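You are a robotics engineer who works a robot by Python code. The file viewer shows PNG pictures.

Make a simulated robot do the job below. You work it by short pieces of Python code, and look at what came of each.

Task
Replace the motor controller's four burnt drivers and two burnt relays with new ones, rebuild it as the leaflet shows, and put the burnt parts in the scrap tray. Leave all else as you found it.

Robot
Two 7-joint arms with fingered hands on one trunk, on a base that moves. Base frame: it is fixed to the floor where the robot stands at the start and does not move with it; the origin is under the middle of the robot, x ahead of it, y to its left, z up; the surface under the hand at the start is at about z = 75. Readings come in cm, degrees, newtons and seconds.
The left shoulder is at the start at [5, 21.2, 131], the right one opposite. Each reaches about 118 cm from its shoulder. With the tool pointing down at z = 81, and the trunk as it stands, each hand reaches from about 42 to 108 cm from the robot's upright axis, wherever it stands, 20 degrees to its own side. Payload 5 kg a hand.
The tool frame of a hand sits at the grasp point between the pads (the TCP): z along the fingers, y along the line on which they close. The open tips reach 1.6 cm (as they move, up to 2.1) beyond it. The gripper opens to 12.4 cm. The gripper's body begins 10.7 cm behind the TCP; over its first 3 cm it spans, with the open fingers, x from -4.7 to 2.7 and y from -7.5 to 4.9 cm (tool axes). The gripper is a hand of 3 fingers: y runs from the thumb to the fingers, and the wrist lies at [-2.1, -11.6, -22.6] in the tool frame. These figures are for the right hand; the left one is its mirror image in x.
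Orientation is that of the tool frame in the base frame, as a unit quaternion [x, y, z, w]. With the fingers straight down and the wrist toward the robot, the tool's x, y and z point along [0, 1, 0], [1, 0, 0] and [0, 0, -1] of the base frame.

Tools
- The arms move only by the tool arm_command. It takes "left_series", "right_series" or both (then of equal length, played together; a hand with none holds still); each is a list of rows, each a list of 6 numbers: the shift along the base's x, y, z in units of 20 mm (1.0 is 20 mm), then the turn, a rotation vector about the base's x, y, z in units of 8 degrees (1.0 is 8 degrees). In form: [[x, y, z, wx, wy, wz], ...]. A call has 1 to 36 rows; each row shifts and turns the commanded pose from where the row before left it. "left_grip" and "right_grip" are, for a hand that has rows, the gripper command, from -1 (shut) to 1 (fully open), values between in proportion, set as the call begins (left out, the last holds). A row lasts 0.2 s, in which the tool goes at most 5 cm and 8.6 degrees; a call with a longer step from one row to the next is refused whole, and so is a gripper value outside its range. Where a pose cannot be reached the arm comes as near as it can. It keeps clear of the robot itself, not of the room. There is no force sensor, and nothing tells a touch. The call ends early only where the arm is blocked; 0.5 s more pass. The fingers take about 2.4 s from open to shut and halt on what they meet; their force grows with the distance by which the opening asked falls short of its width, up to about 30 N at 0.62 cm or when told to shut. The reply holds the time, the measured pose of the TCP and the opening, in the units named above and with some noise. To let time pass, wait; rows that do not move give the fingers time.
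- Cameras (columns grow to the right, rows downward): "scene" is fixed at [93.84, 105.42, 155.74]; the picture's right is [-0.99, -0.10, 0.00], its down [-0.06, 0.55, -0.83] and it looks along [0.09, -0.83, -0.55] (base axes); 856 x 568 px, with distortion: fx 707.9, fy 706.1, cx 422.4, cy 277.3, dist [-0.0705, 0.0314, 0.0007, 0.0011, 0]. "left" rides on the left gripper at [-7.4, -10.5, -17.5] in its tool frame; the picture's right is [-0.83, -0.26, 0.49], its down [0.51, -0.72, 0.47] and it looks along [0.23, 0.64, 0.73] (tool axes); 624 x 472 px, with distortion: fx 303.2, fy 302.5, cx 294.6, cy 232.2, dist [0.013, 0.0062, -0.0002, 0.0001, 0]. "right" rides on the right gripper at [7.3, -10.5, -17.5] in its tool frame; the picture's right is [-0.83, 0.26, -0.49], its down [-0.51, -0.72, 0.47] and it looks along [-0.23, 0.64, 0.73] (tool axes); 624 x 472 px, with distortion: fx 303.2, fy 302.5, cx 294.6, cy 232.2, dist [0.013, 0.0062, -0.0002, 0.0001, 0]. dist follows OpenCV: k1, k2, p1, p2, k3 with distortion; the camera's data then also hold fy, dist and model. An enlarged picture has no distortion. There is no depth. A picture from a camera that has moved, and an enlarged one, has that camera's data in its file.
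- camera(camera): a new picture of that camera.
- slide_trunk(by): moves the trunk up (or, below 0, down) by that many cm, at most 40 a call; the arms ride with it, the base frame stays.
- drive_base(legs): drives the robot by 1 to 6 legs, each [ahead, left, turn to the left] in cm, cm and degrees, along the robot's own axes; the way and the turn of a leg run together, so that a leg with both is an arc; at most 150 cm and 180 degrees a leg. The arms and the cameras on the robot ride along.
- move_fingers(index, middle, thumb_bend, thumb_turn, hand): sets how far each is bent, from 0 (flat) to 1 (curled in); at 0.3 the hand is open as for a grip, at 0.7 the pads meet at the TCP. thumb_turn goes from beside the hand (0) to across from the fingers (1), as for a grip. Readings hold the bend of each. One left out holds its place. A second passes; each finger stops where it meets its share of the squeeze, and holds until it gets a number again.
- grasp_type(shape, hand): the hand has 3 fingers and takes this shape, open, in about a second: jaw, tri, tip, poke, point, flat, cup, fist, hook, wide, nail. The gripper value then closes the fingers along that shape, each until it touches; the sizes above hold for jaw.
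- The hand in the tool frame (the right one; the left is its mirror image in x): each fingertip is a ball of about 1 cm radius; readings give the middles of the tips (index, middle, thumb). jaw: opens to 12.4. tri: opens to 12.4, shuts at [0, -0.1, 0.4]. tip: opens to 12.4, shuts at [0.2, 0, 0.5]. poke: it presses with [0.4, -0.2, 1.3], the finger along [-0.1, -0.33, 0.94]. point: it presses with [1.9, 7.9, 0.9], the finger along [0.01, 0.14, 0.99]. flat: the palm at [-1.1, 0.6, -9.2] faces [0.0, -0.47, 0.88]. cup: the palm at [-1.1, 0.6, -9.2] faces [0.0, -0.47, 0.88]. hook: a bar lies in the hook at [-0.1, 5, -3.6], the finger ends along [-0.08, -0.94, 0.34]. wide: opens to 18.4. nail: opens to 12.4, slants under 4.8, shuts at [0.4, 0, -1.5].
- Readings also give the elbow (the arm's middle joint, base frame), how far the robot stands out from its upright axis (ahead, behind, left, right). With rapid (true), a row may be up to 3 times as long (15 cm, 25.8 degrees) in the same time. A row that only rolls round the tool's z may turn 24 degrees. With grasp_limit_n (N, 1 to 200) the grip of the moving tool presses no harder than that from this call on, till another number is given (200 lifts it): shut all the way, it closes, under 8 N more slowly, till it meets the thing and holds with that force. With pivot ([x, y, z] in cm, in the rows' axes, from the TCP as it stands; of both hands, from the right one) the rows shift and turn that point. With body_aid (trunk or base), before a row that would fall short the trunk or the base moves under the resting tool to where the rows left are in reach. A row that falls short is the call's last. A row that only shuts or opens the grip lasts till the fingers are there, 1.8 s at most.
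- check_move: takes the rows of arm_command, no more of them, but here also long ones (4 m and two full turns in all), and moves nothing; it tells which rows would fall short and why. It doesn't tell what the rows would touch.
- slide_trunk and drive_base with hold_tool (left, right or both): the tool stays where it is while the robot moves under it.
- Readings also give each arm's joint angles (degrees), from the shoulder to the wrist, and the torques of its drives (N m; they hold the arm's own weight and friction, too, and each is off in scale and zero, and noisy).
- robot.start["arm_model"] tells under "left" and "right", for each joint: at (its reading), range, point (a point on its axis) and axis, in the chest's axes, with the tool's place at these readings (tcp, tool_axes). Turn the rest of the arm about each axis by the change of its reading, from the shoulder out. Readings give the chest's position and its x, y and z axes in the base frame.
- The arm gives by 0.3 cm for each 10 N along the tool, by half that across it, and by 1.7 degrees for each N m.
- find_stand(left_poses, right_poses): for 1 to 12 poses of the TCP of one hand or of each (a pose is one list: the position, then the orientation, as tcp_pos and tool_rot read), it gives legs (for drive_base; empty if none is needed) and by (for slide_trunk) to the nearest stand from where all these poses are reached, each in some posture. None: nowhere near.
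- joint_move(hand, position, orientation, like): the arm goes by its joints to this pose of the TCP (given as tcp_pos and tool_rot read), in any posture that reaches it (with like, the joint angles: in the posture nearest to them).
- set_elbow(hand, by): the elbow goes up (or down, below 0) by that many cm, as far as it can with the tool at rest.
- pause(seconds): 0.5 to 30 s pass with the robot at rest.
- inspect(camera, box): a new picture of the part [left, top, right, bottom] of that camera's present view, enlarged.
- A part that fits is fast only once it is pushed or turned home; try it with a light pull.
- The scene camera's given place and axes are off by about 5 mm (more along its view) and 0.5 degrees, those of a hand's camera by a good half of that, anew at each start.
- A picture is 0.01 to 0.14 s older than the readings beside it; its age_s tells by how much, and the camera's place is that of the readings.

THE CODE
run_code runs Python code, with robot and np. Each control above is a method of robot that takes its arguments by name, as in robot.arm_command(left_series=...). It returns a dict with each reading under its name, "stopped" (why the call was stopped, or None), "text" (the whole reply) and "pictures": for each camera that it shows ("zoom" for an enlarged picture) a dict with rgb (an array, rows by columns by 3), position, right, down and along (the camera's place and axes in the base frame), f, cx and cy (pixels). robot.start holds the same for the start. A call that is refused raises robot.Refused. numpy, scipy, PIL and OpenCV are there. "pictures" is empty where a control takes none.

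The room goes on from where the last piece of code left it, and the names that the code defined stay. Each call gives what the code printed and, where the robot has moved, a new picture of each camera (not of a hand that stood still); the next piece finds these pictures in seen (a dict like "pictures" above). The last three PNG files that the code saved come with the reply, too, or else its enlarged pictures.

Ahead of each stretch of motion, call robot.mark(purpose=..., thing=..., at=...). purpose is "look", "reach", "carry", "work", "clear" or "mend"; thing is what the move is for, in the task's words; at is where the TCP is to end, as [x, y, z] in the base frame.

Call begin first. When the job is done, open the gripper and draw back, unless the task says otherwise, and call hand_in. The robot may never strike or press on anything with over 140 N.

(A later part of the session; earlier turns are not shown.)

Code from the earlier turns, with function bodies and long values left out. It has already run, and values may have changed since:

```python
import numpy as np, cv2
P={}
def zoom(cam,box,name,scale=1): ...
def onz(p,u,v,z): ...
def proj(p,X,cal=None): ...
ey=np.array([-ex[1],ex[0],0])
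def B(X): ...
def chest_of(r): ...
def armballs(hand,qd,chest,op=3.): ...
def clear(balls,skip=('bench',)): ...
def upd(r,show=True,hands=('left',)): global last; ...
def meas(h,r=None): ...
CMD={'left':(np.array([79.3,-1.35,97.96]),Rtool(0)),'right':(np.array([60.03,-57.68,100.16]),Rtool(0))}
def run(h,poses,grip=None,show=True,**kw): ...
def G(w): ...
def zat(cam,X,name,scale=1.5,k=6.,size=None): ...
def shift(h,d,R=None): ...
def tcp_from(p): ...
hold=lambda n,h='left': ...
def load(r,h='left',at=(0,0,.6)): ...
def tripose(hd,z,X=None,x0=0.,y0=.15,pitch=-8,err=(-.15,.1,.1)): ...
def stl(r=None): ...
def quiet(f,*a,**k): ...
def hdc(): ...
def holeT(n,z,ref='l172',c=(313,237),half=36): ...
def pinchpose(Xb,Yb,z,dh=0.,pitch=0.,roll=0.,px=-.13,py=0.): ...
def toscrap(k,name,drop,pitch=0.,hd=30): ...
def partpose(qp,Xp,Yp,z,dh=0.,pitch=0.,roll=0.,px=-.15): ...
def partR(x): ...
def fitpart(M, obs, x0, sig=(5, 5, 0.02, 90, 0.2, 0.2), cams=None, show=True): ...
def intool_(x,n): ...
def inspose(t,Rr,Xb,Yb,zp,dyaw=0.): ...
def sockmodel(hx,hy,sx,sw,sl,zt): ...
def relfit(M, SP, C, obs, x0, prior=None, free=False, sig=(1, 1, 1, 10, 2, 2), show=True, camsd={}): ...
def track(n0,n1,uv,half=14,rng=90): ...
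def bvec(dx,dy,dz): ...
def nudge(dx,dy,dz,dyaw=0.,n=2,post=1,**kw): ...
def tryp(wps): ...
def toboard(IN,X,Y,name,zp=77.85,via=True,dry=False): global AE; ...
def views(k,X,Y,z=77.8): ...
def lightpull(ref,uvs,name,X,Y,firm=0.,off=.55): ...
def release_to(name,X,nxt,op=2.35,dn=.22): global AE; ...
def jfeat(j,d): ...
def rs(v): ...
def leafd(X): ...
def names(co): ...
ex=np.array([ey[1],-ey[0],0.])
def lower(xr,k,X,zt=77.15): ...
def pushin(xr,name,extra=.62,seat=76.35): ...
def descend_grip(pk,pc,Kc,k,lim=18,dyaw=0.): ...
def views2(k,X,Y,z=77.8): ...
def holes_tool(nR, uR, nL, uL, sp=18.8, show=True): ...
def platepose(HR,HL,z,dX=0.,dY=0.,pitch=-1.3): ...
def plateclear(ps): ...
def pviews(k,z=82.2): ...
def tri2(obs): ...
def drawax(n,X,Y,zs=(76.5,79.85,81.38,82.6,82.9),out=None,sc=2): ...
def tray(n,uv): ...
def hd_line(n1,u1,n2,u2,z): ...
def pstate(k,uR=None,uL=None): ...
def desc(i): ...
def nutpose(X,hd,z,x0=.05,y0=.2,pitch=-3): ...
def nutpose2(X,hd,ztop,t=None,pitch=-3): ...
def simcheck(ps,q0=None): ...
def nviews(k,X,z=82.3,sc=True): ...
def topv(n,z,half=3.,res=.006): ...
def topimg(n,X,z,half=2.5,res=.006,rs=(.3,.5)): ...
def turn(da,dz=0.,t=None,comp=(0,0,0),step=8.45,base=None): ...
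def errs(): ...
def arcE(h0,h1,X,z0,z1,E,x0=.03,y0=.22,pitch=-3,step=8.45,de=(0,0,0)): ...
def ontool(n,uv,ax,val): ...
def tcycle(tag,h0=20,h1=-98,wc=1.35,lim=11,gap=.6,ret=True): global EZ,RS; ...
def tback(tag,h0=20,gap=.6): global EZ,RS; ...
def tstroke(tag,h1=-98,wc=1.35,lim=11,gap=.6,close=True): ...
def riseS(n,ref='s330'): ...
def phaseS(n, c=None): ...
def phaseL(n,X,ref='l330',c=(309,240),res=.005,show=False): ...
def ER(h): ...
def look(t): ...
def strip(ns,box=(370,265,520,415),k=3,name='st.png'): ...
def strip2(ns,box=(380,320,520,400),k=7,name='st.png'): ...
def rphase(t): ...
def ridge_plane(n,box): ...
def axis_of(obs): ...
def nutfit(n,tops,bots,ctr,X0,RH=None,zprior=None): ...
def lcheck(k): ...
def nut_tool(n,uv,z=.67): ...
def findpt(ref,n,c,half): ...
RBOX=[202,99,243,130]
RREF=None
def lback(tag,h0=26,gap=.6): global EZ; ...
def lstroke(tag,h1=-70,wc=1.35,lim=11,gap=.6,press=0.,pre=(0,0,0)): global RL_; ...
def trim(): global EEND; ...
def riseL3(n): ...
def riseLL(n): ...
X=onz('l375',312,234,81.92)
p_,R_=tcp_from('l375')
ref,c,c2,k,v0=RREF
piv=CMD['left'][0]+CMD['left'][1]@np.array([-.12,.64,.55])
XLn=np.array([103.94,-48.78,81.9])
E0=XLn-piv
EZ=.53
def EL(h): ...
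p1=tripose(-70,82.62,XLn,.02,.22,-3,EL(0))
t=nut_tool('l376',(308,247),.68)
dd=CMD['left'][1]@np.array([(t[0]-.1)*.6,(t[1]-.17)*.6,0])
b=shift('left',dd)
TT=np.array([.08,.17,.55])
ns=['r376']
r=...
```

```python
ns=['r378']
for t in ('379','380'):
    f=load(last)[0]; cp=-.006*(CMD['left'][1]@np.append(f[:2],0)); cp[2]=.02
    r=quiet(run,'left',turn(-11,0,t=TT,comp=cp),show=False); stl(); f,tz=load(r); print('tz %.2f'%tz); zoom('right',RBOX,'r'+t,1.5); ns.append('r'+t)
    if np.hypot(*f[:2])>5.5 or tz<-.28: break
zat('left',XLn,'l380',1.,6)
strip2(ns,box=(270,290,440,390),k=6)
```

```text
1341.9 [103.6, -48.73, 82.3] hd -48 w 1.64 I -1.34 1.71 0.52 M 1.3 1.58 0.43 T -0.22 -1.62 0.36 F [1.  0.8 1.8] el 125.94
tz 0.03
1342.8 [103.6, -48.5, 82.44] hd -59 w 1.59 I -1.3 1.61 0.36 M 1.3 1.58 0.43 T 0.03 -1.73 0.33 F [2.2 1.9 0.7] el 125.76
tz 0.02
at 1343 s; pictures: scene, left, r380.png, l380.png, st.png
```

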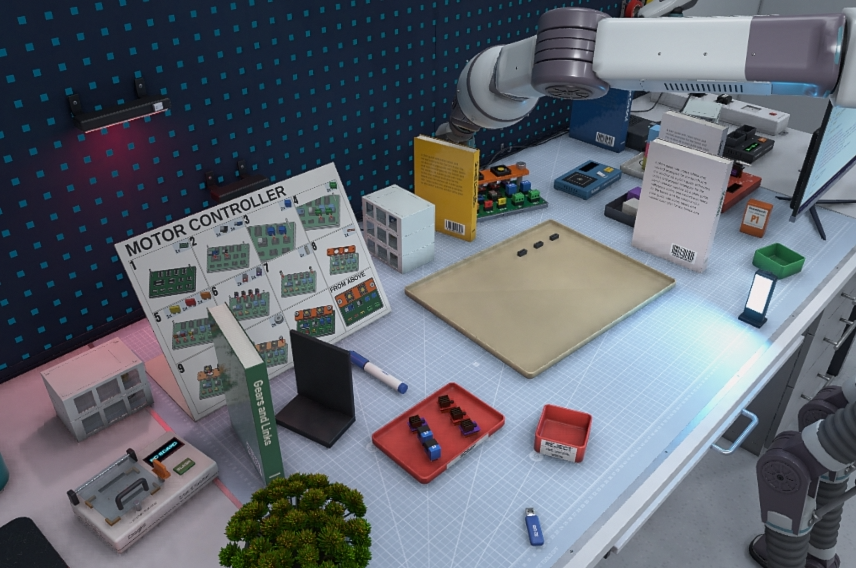

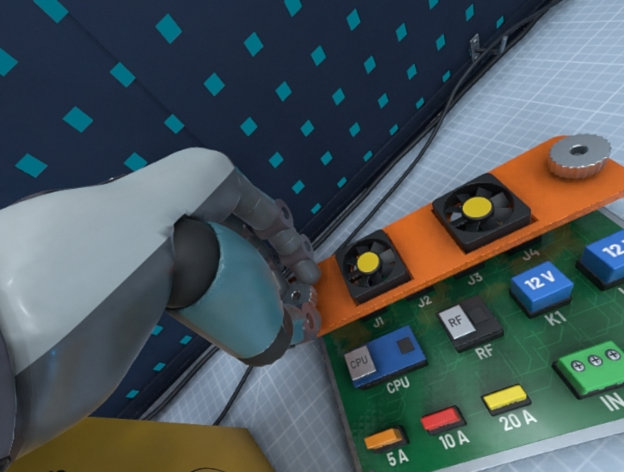

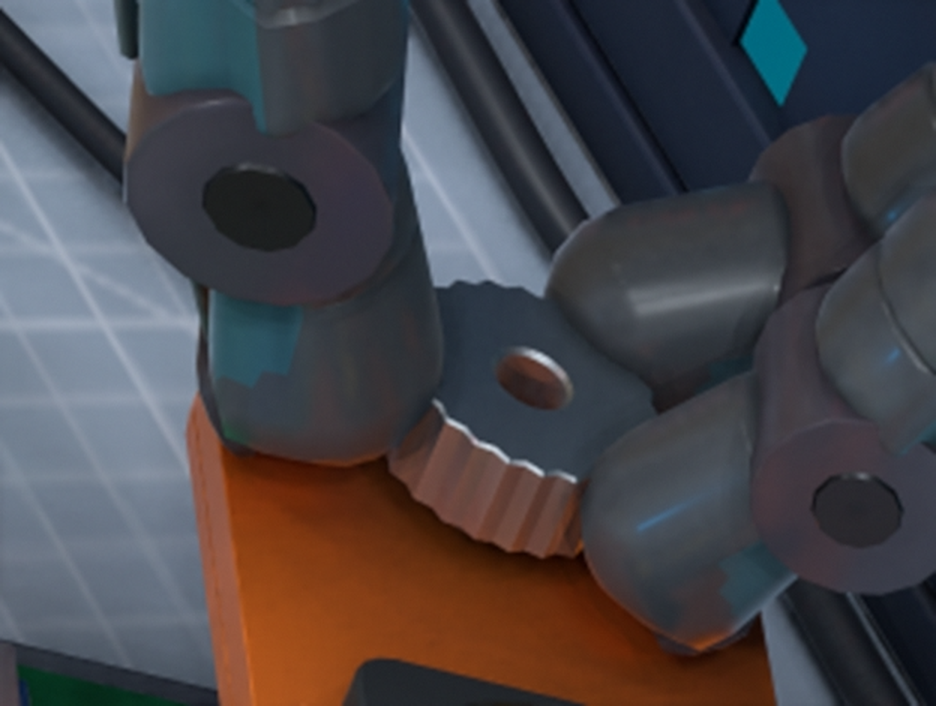

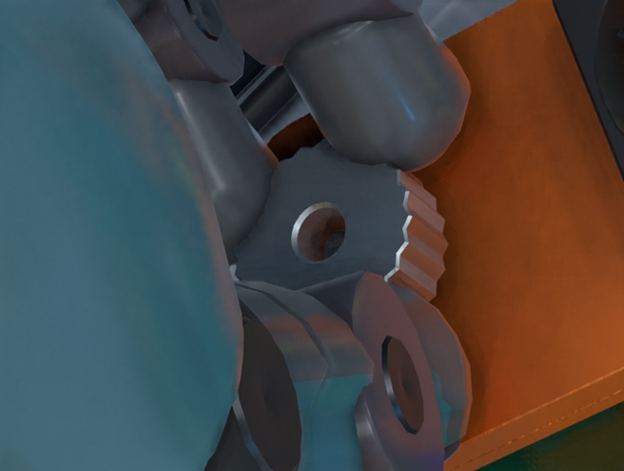

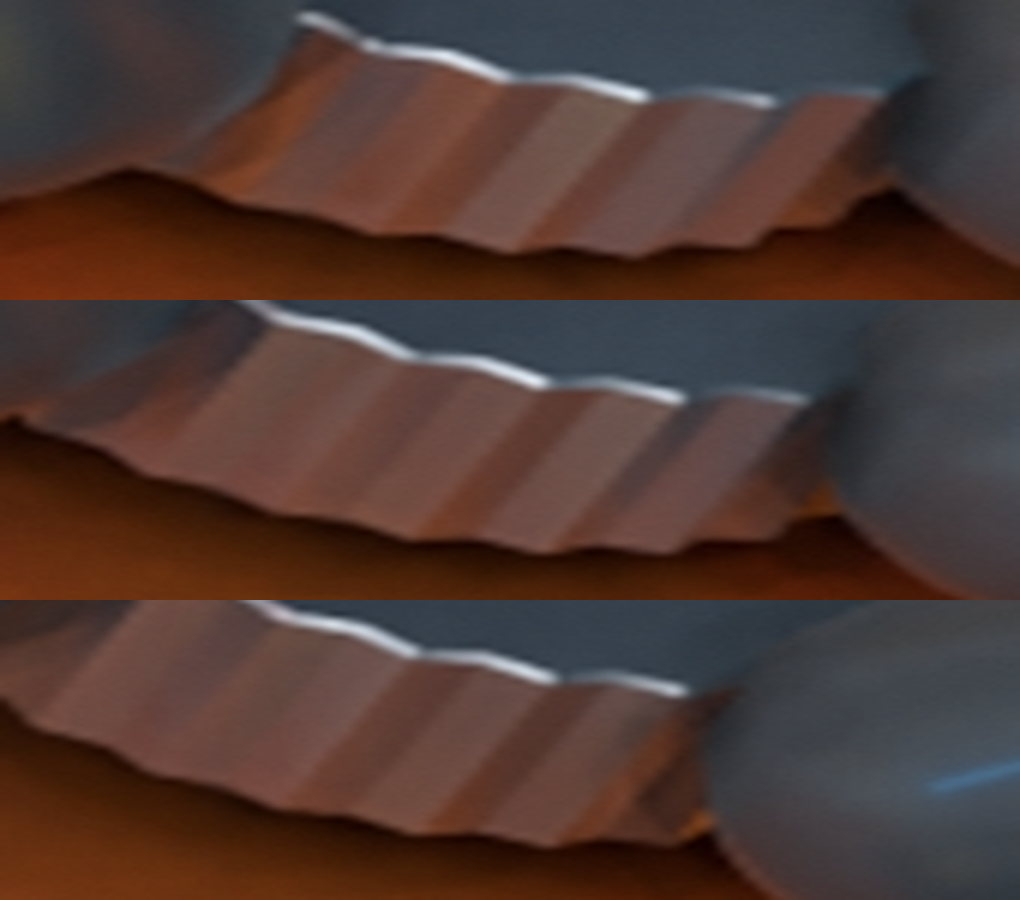

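```python
f=load(last)[0]; cp=-.006*(CMD['left'][1]@np.append(f[:2],0)); cp[2]=.02
r=quiet(run,'left',turn(-9,0,t=TT,comp=cp),show=False); stl(); print('tz %.2f'%load(r)[1],errs()); zoom('right',RBOX,'r381',1.5)
print(clear(armballs('left',np.array(last['left_joint angles']),chest_of(last),3.))[0])
strip2(['r380','r381'],box=(270,290,440,390),k=6)
def relh(n,ref='r374'):
    e=findpt(ref,n,(357,249),30); g3=findpt(ref,n,(137,290),18); fan=findpt(ref,n,(250,440),22); cpu=findpt(ref,n,(30,445),20); k=RREF[3]
    print(n,'nut',np.round(e,1),'rel plate %.3f'%((e-g3)@k/(k@k)),'rel fan %.3f'%((e-fan)@k/(k@k)),'rel cpu %.3f'%((e-cpu)@k/(k@k)))
for n in('r375','r378','r379','r380','r381'): relh(n)
```

```text
1343.8 [103.64, -48.52, 82.48] hd -68 w 1.6 I -1.3 1.58 0.56 M 1.19 1.63 0.41 T 0.03 -1.73 0.33 F [ 1.6  3.1 -1. ] el 123.79
tz 0.08 [0.13 0.46 0.52]
(np.float64(1.2), 'ybook1')
r375 nut [0.4 2.8] rel plate -0.022 rel fan -0.012 rel cpu -0.011
r378 nut [3.  5.9] rel plate 0.764 rel fan -0.019 rel cpu -0.017
r379 nut [1.7 5.2] rel plate 0.847 rel fan -0.022 rel cpu -0.017
r380 nut [0.3 2.7] rel plate 0.197 rel fan -0.019 rel cpu -0.012
r381 nut [2.8 3.1] rel plate 0.012 rel fan -0.024 rel cpu -0.019
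at 1344 s; pictures: scene, left, r381.png, st.png
```

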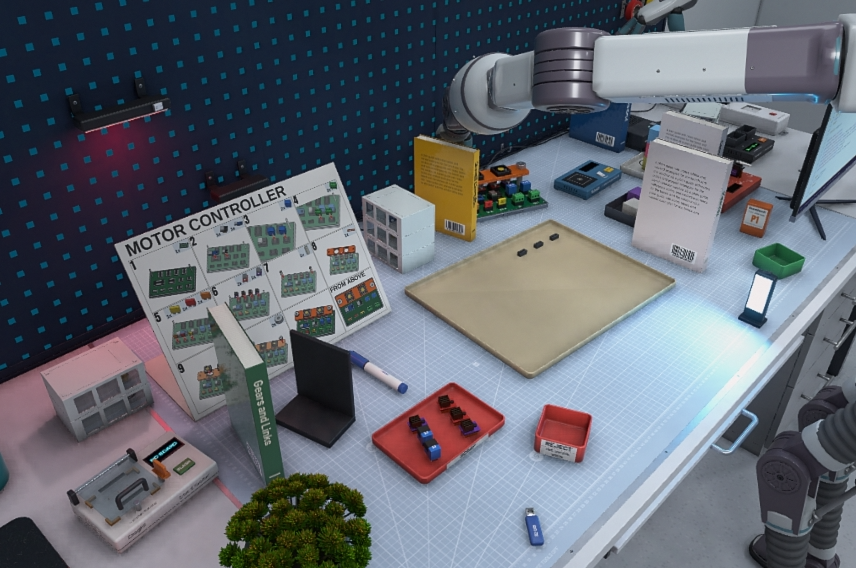

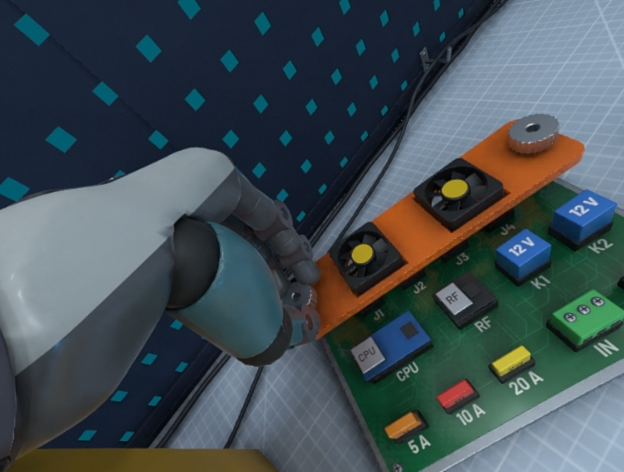

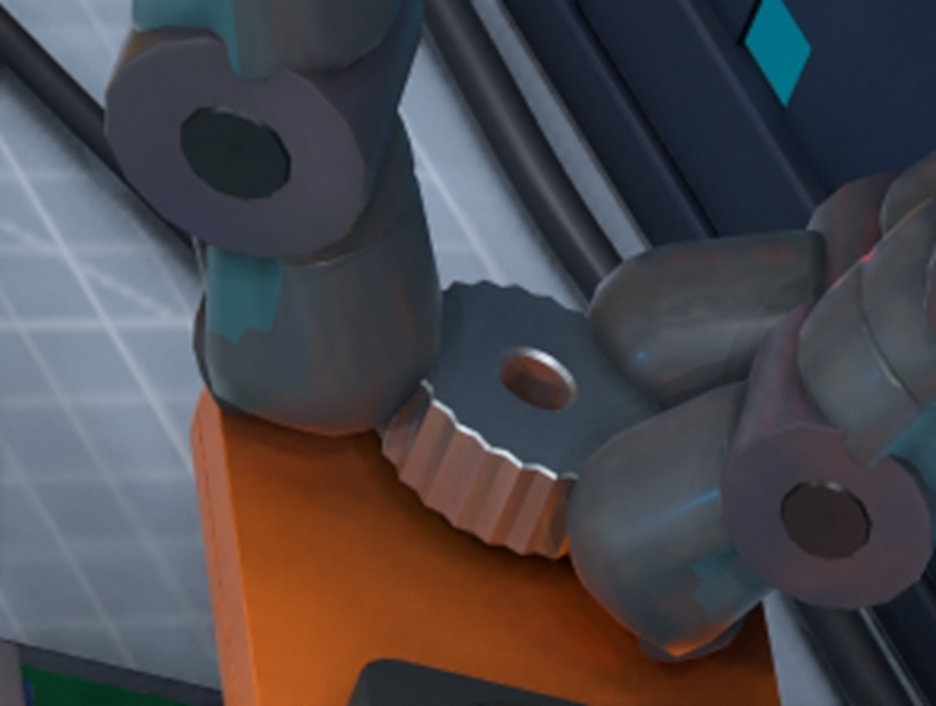

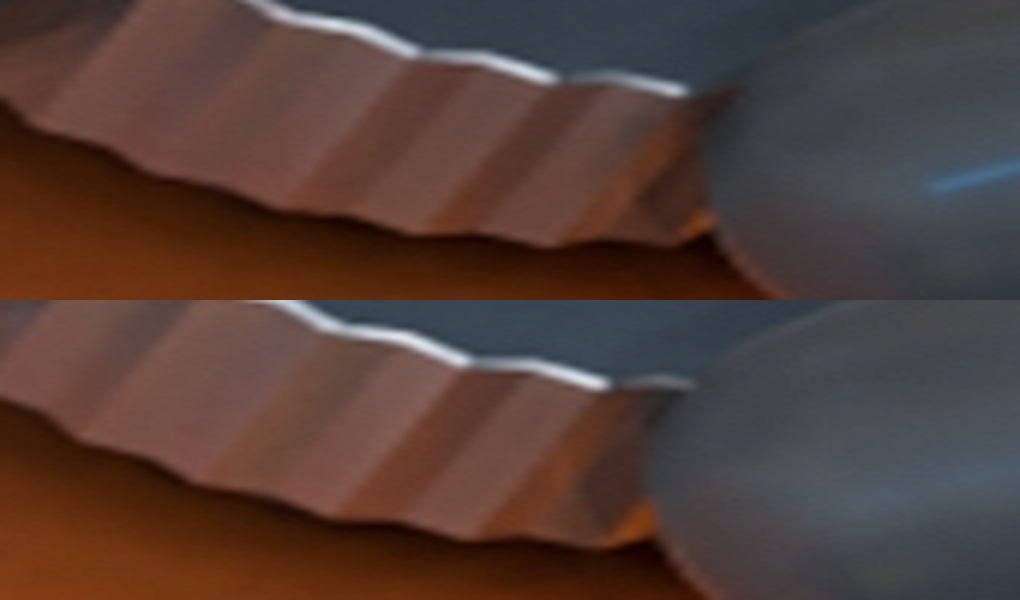

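```python
E0[:2]=[.2,.41]; EZ=.5
def lback2(tag,h0=0,z=82.52):
    r=quiet(run,'left',[shift('left',[0,0,.1])]+arcE(hdc(),h0,XLn,82.68,z,EL,x0=.03,y0=.2,pitch=-2.5),grip=G(2.8),show=False); stl()
    zat('left',XLn,'l'+tag,1.,6); h_,sc_=holeT('l'+tag,81.9,ref='l376',c=(308,247)); p_,R_=tcp_from('l'+tag); t=R_.T@(h_-p_)
    zoom('right',RBOX,'r'+tag,1.5); print('nut',np.round(h_,2),'in tool',np.round(t,2),'match %.2f'%sc_,'TCP z',p_[2],errs()); return t
t=lback2('382')
```

```text
1346.2 [103.67, -49.05, 82.57] hd 0 w 2.93 I -1.15 2.43 0.53 M 1.24 2.45 0.5 T -0.07 -2.5 0.23 F [ 0.5  0.4 -0.9] el 124.2
nut [103.96 -48.75  81.9 ] in tool [0.25 0.29 0.79] match 0.87 TCP z 82.67870535543364 [0.15 0.17 0.55]
at 1346 s; pictures: scene, left, l382.png, r382.png
```

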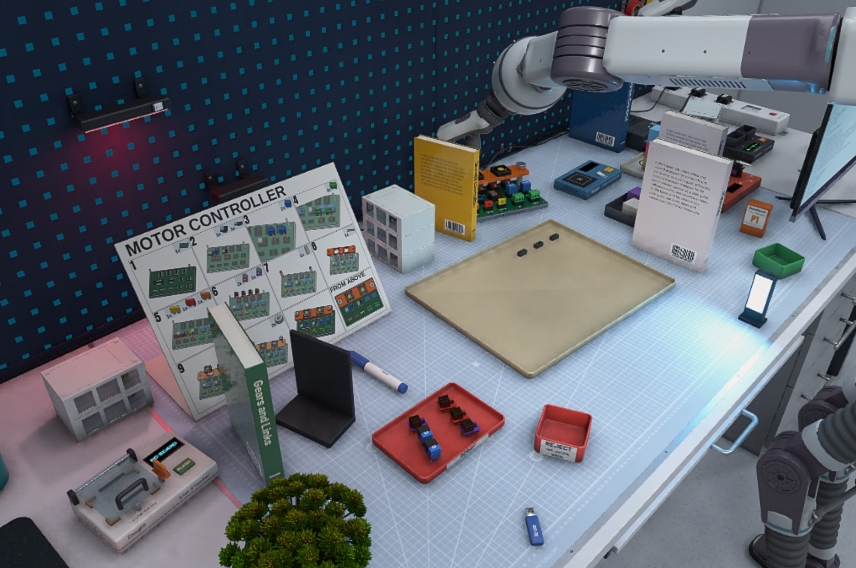

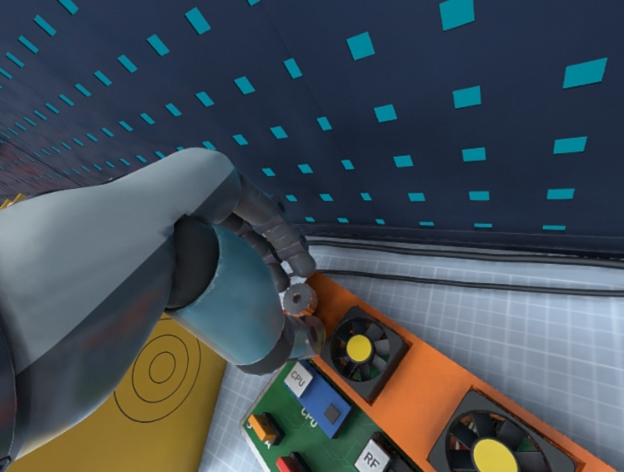

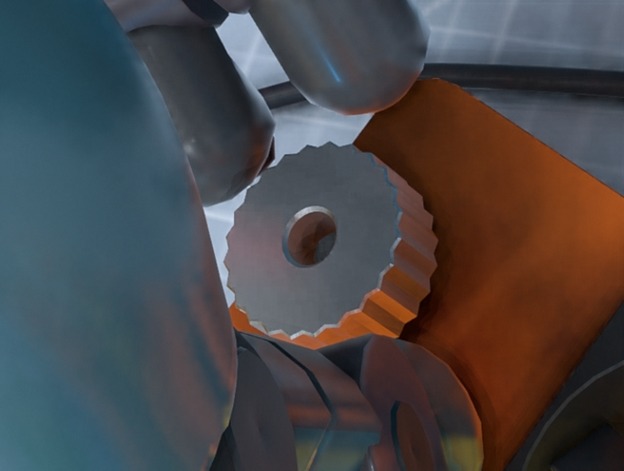

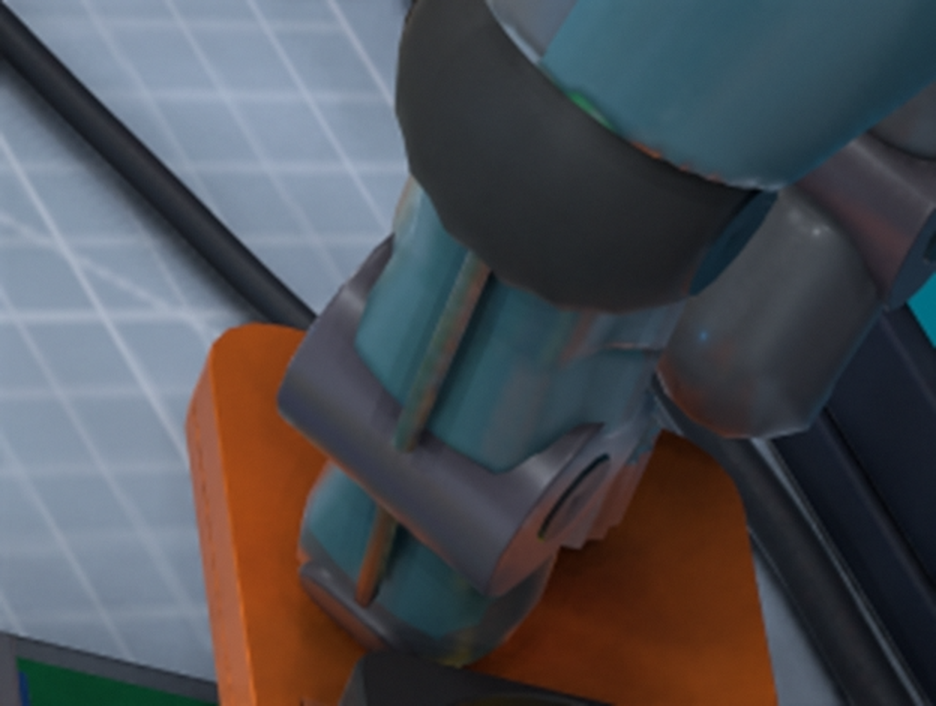

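```python
dd=CMD['left'][1]@np.array([.06,.04,0]); dd[2]=-.09; b=shift('left',dd)
r=quiet(run,'left',[b,b],grip=G(2.45),show=False); stl()
TT=np.array([.08,.18,.58]); ns=[]
def snug(t,da,close=False):
    f=load(last)[0]; cp=-.006*(CMD['left'][1]@np.append(f[:2],0))*(0 if close else 1); cp[2]=0
    kw=dict(grip=G(1.1),grasp_limit_n=28) if close else {}
    r=quiet(run,'left',(hold(2) if close else [])+turn(da,0,t=TT,comp=cp),show=False,**kw); stl(); f,tz=load(r); print('   tz %.2f'%tz); zoom('right',RBOX,'r'+t,1.5); zat('left',XLn,'l'+t,1.,6); ns.append('r'+t)
    return f,tz,r['left_fingertips'][2][0]
f,tz,tx=snug('383',-24,True)
if np.hypot(*f[:2])<5.5: f,tz,tx=snug('384',-12)
strip2(ns,box=(270,290,440,390),k=6)
```

```text
1347.0 [103.68, -48.87, 82.44] hd 0 w 2.5 I -1.17 2.11 0.44 M 1.19 2.02 0.36 T 0.0 -2.16 0.22 F [ 1.   0.2 -0.4] el 124.17
1349.1 [103.73, -48.78, 82.26] hd -24 w 1.55 I -1.22 1.77 0.57 M 1.37 1.36 0.37 T -0.44 -1.67 0.29 F [-1.9  1.8  0.8] el 125.78
   tz -0.16
1350.0 [103.78, -48.67, 82.63] hd -35 w 1.55 I -1.16 1.76 0.6 M 1.27 1.42 0.32 T 0.43 -1.71 0.13 F [-0.8  1.  -0.8] el 125.76
   tz -0.14
at 1350 s; pictures: scene, left, r384.png, l384.png, st.png
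```

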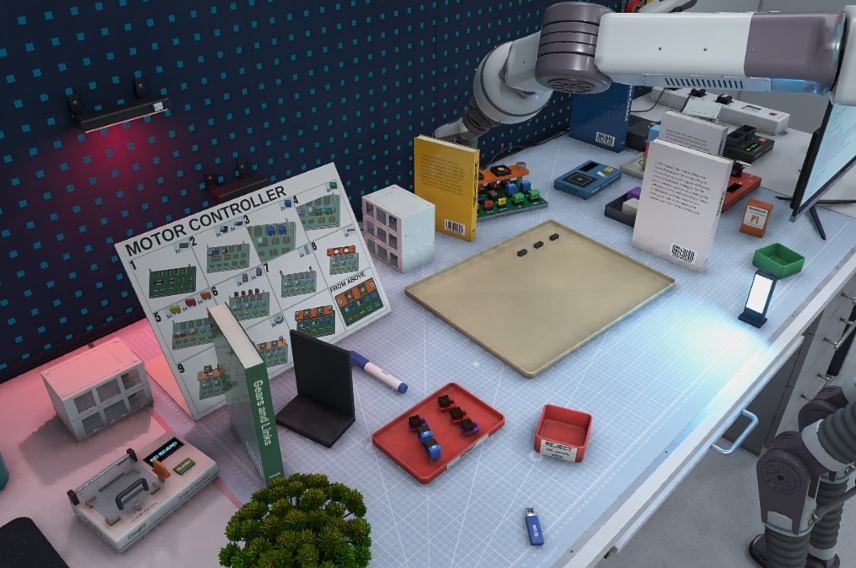

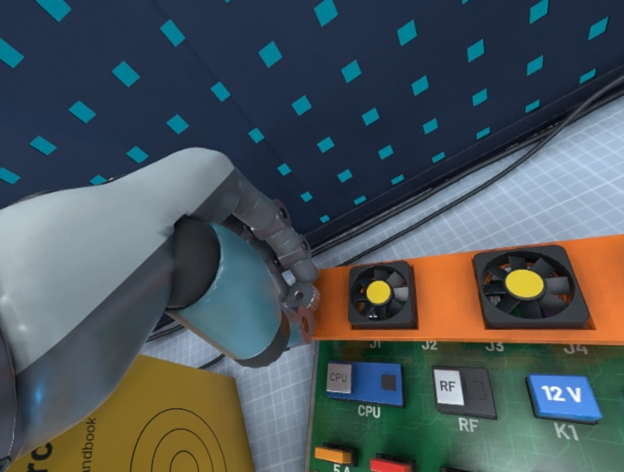

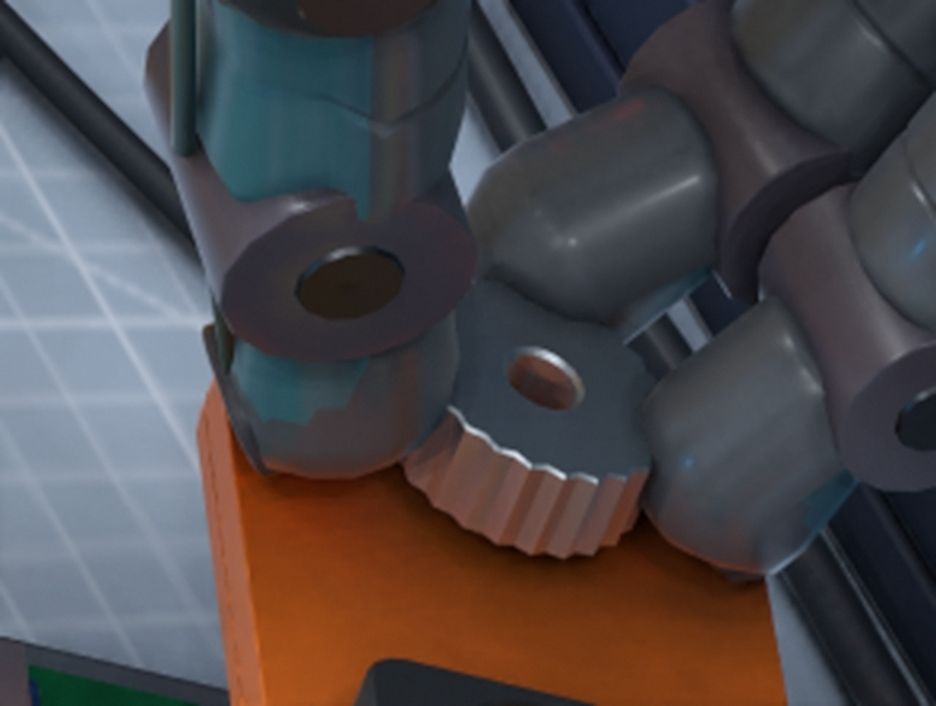

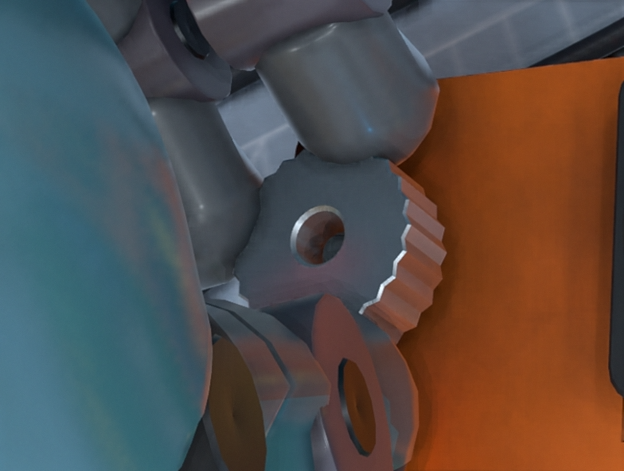

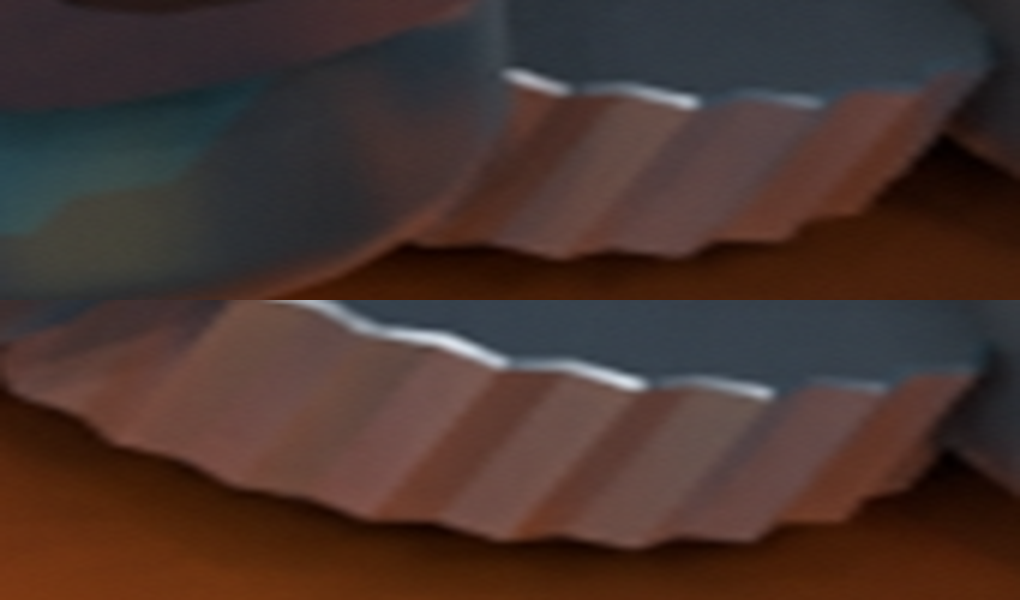

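```python
XLn=XLn+bvec(0,.08,0)
pz=tripose(-35,82.52,XLn,.1,.2,-2.5,np.array([.2,.38,.5]))
r=quiet(run,'left',hold(1)+[pz,pz,pz],grip=G(3.0),show=False); stl()
zat('left',XLn,'l385',1.,6); h_,sc_=holeT('l385',81.9,ref='l376',c=(308,247)); p_,R_=tcp_from('l385'); t=R_.T@(h_-p_); print(h_,t,sc_,errs()); zoom('right',RBOX,'r385',1.5)
```

```text
1351.7 [103.69, -48.95, 82.44] hd -35 w 3.04 I -1.21 2.33 0.48 M 1.21 2.5 0.5 T 0.04 -2.67 0.33 F [ 0.  -0.  -0.6] el 125.58
[104.027 -48.719  81.9  ] [0.199 0.225 0.702] 0.9284712076187134 [0.15 0.23 0.42]
at 1352 s; pictures: scene, left, l385.png, r385.png
```

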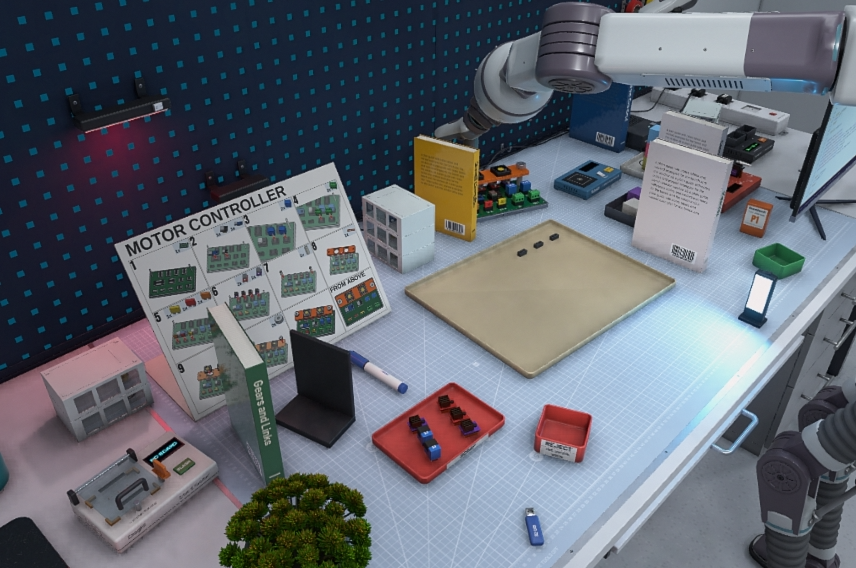

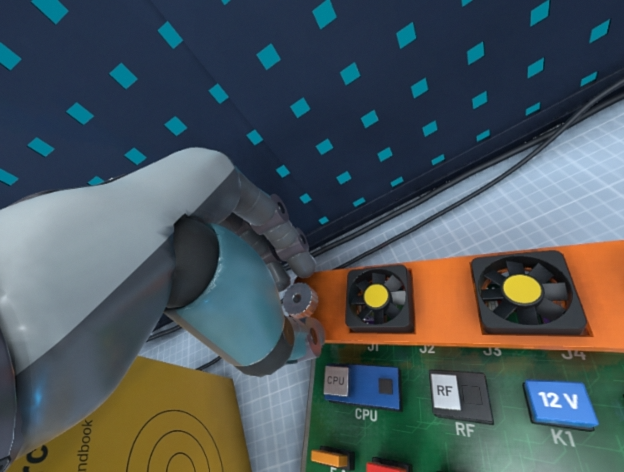

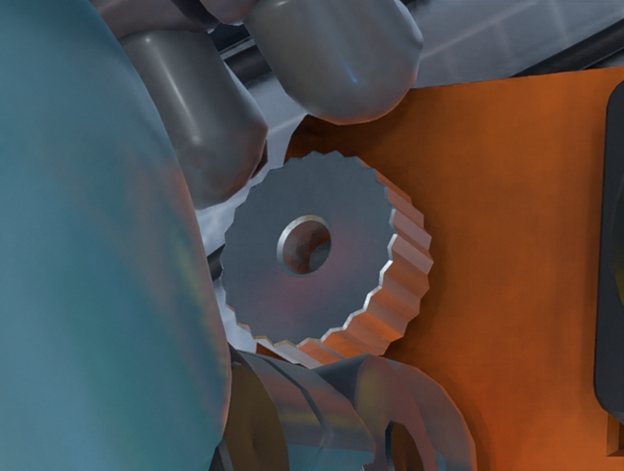

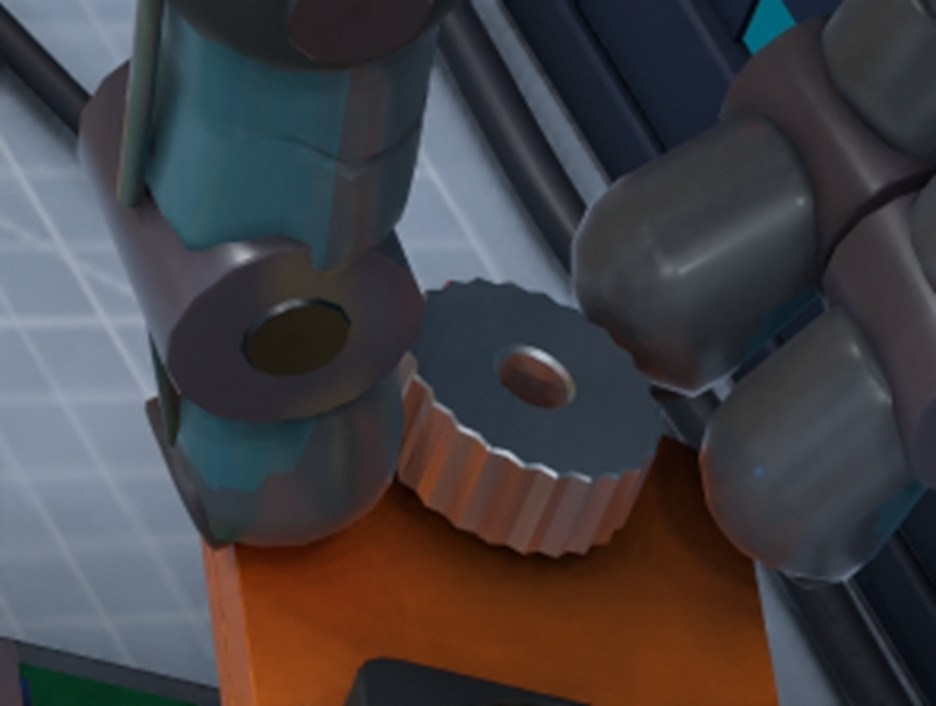

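```python
TT=np.array([.12,.18,.58]); ns=['r385']
f,tz,tx=snug('386',-18,True)
if np.hypot(*f[:2])<5.5 and tx<0.1 and tz>-.3: f,tz,tx=snug('387',-12)
strip2(ns,box=(270,290,440,390),k=6)
```

```text
1354.8 [103.9, -48.54, 82.51] hd -53 w 1.33 I -1.25 1.82 0.47 M 1.43 1.3 0.3 T -0.3 -1.99 0.43 F [-6.4  0.1 -2.2] el 126.0
   tz -0.24
at 1355 s; pictures: scene, left, r386.png, l386.png, st.png
```

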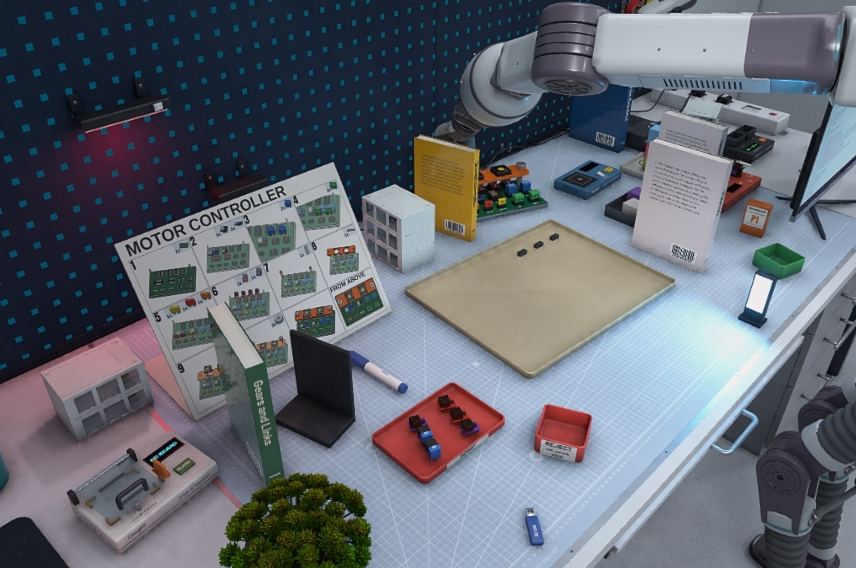

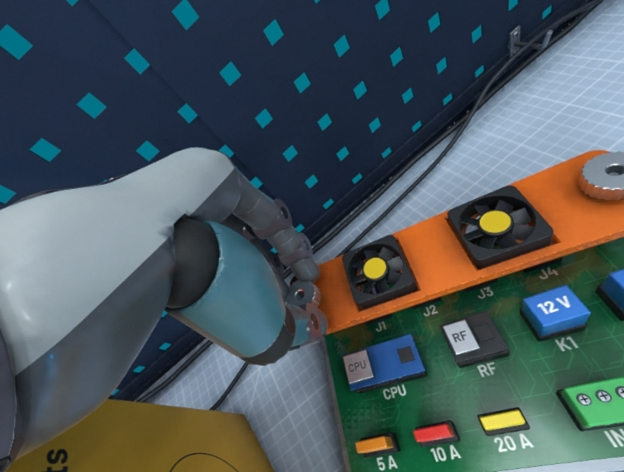

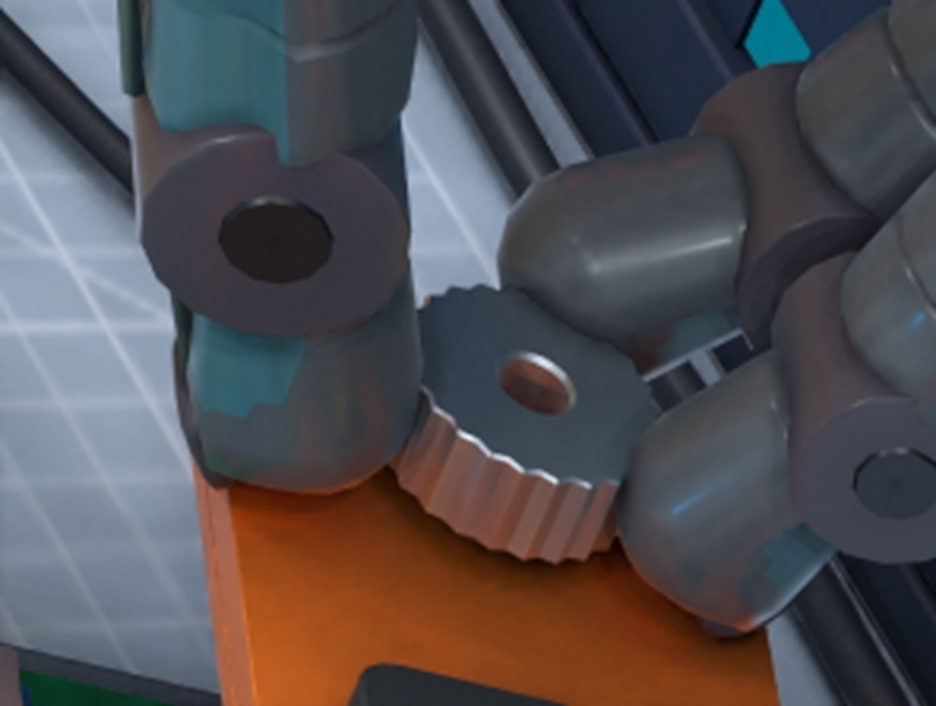

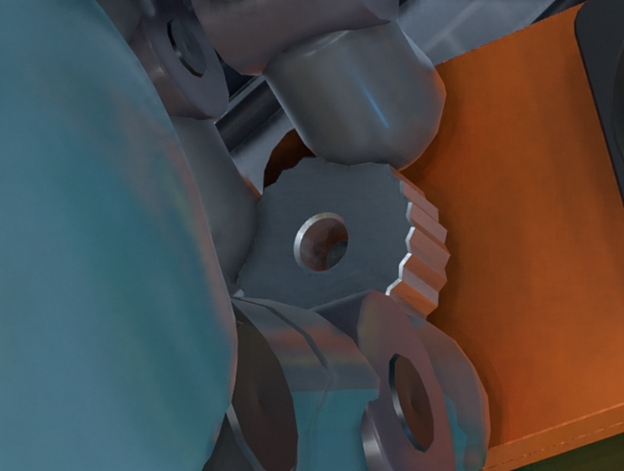

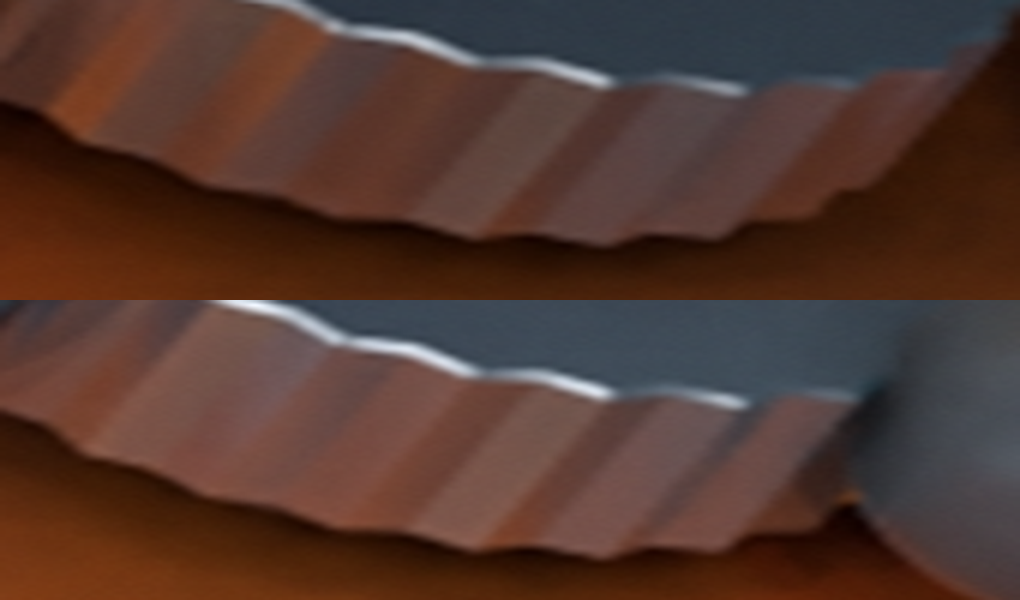

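```python
f,tz,tx=snug('387',-10)
strip2(ns,box=(270,290,440,390),k=6)
```

```text
1355.7 [103.83, -48.73, 82.52] hd -63 w 1.47 I -1.33 1.72 0.55 M 1.31 1.37 0.44 T -0.35 -1.89 0.32 F [-2.5  2.7 -0.5] el 124.4
   tz -0.13
at 1356 s; pictures: scene, left, r387.png, l387.png, st.png
```

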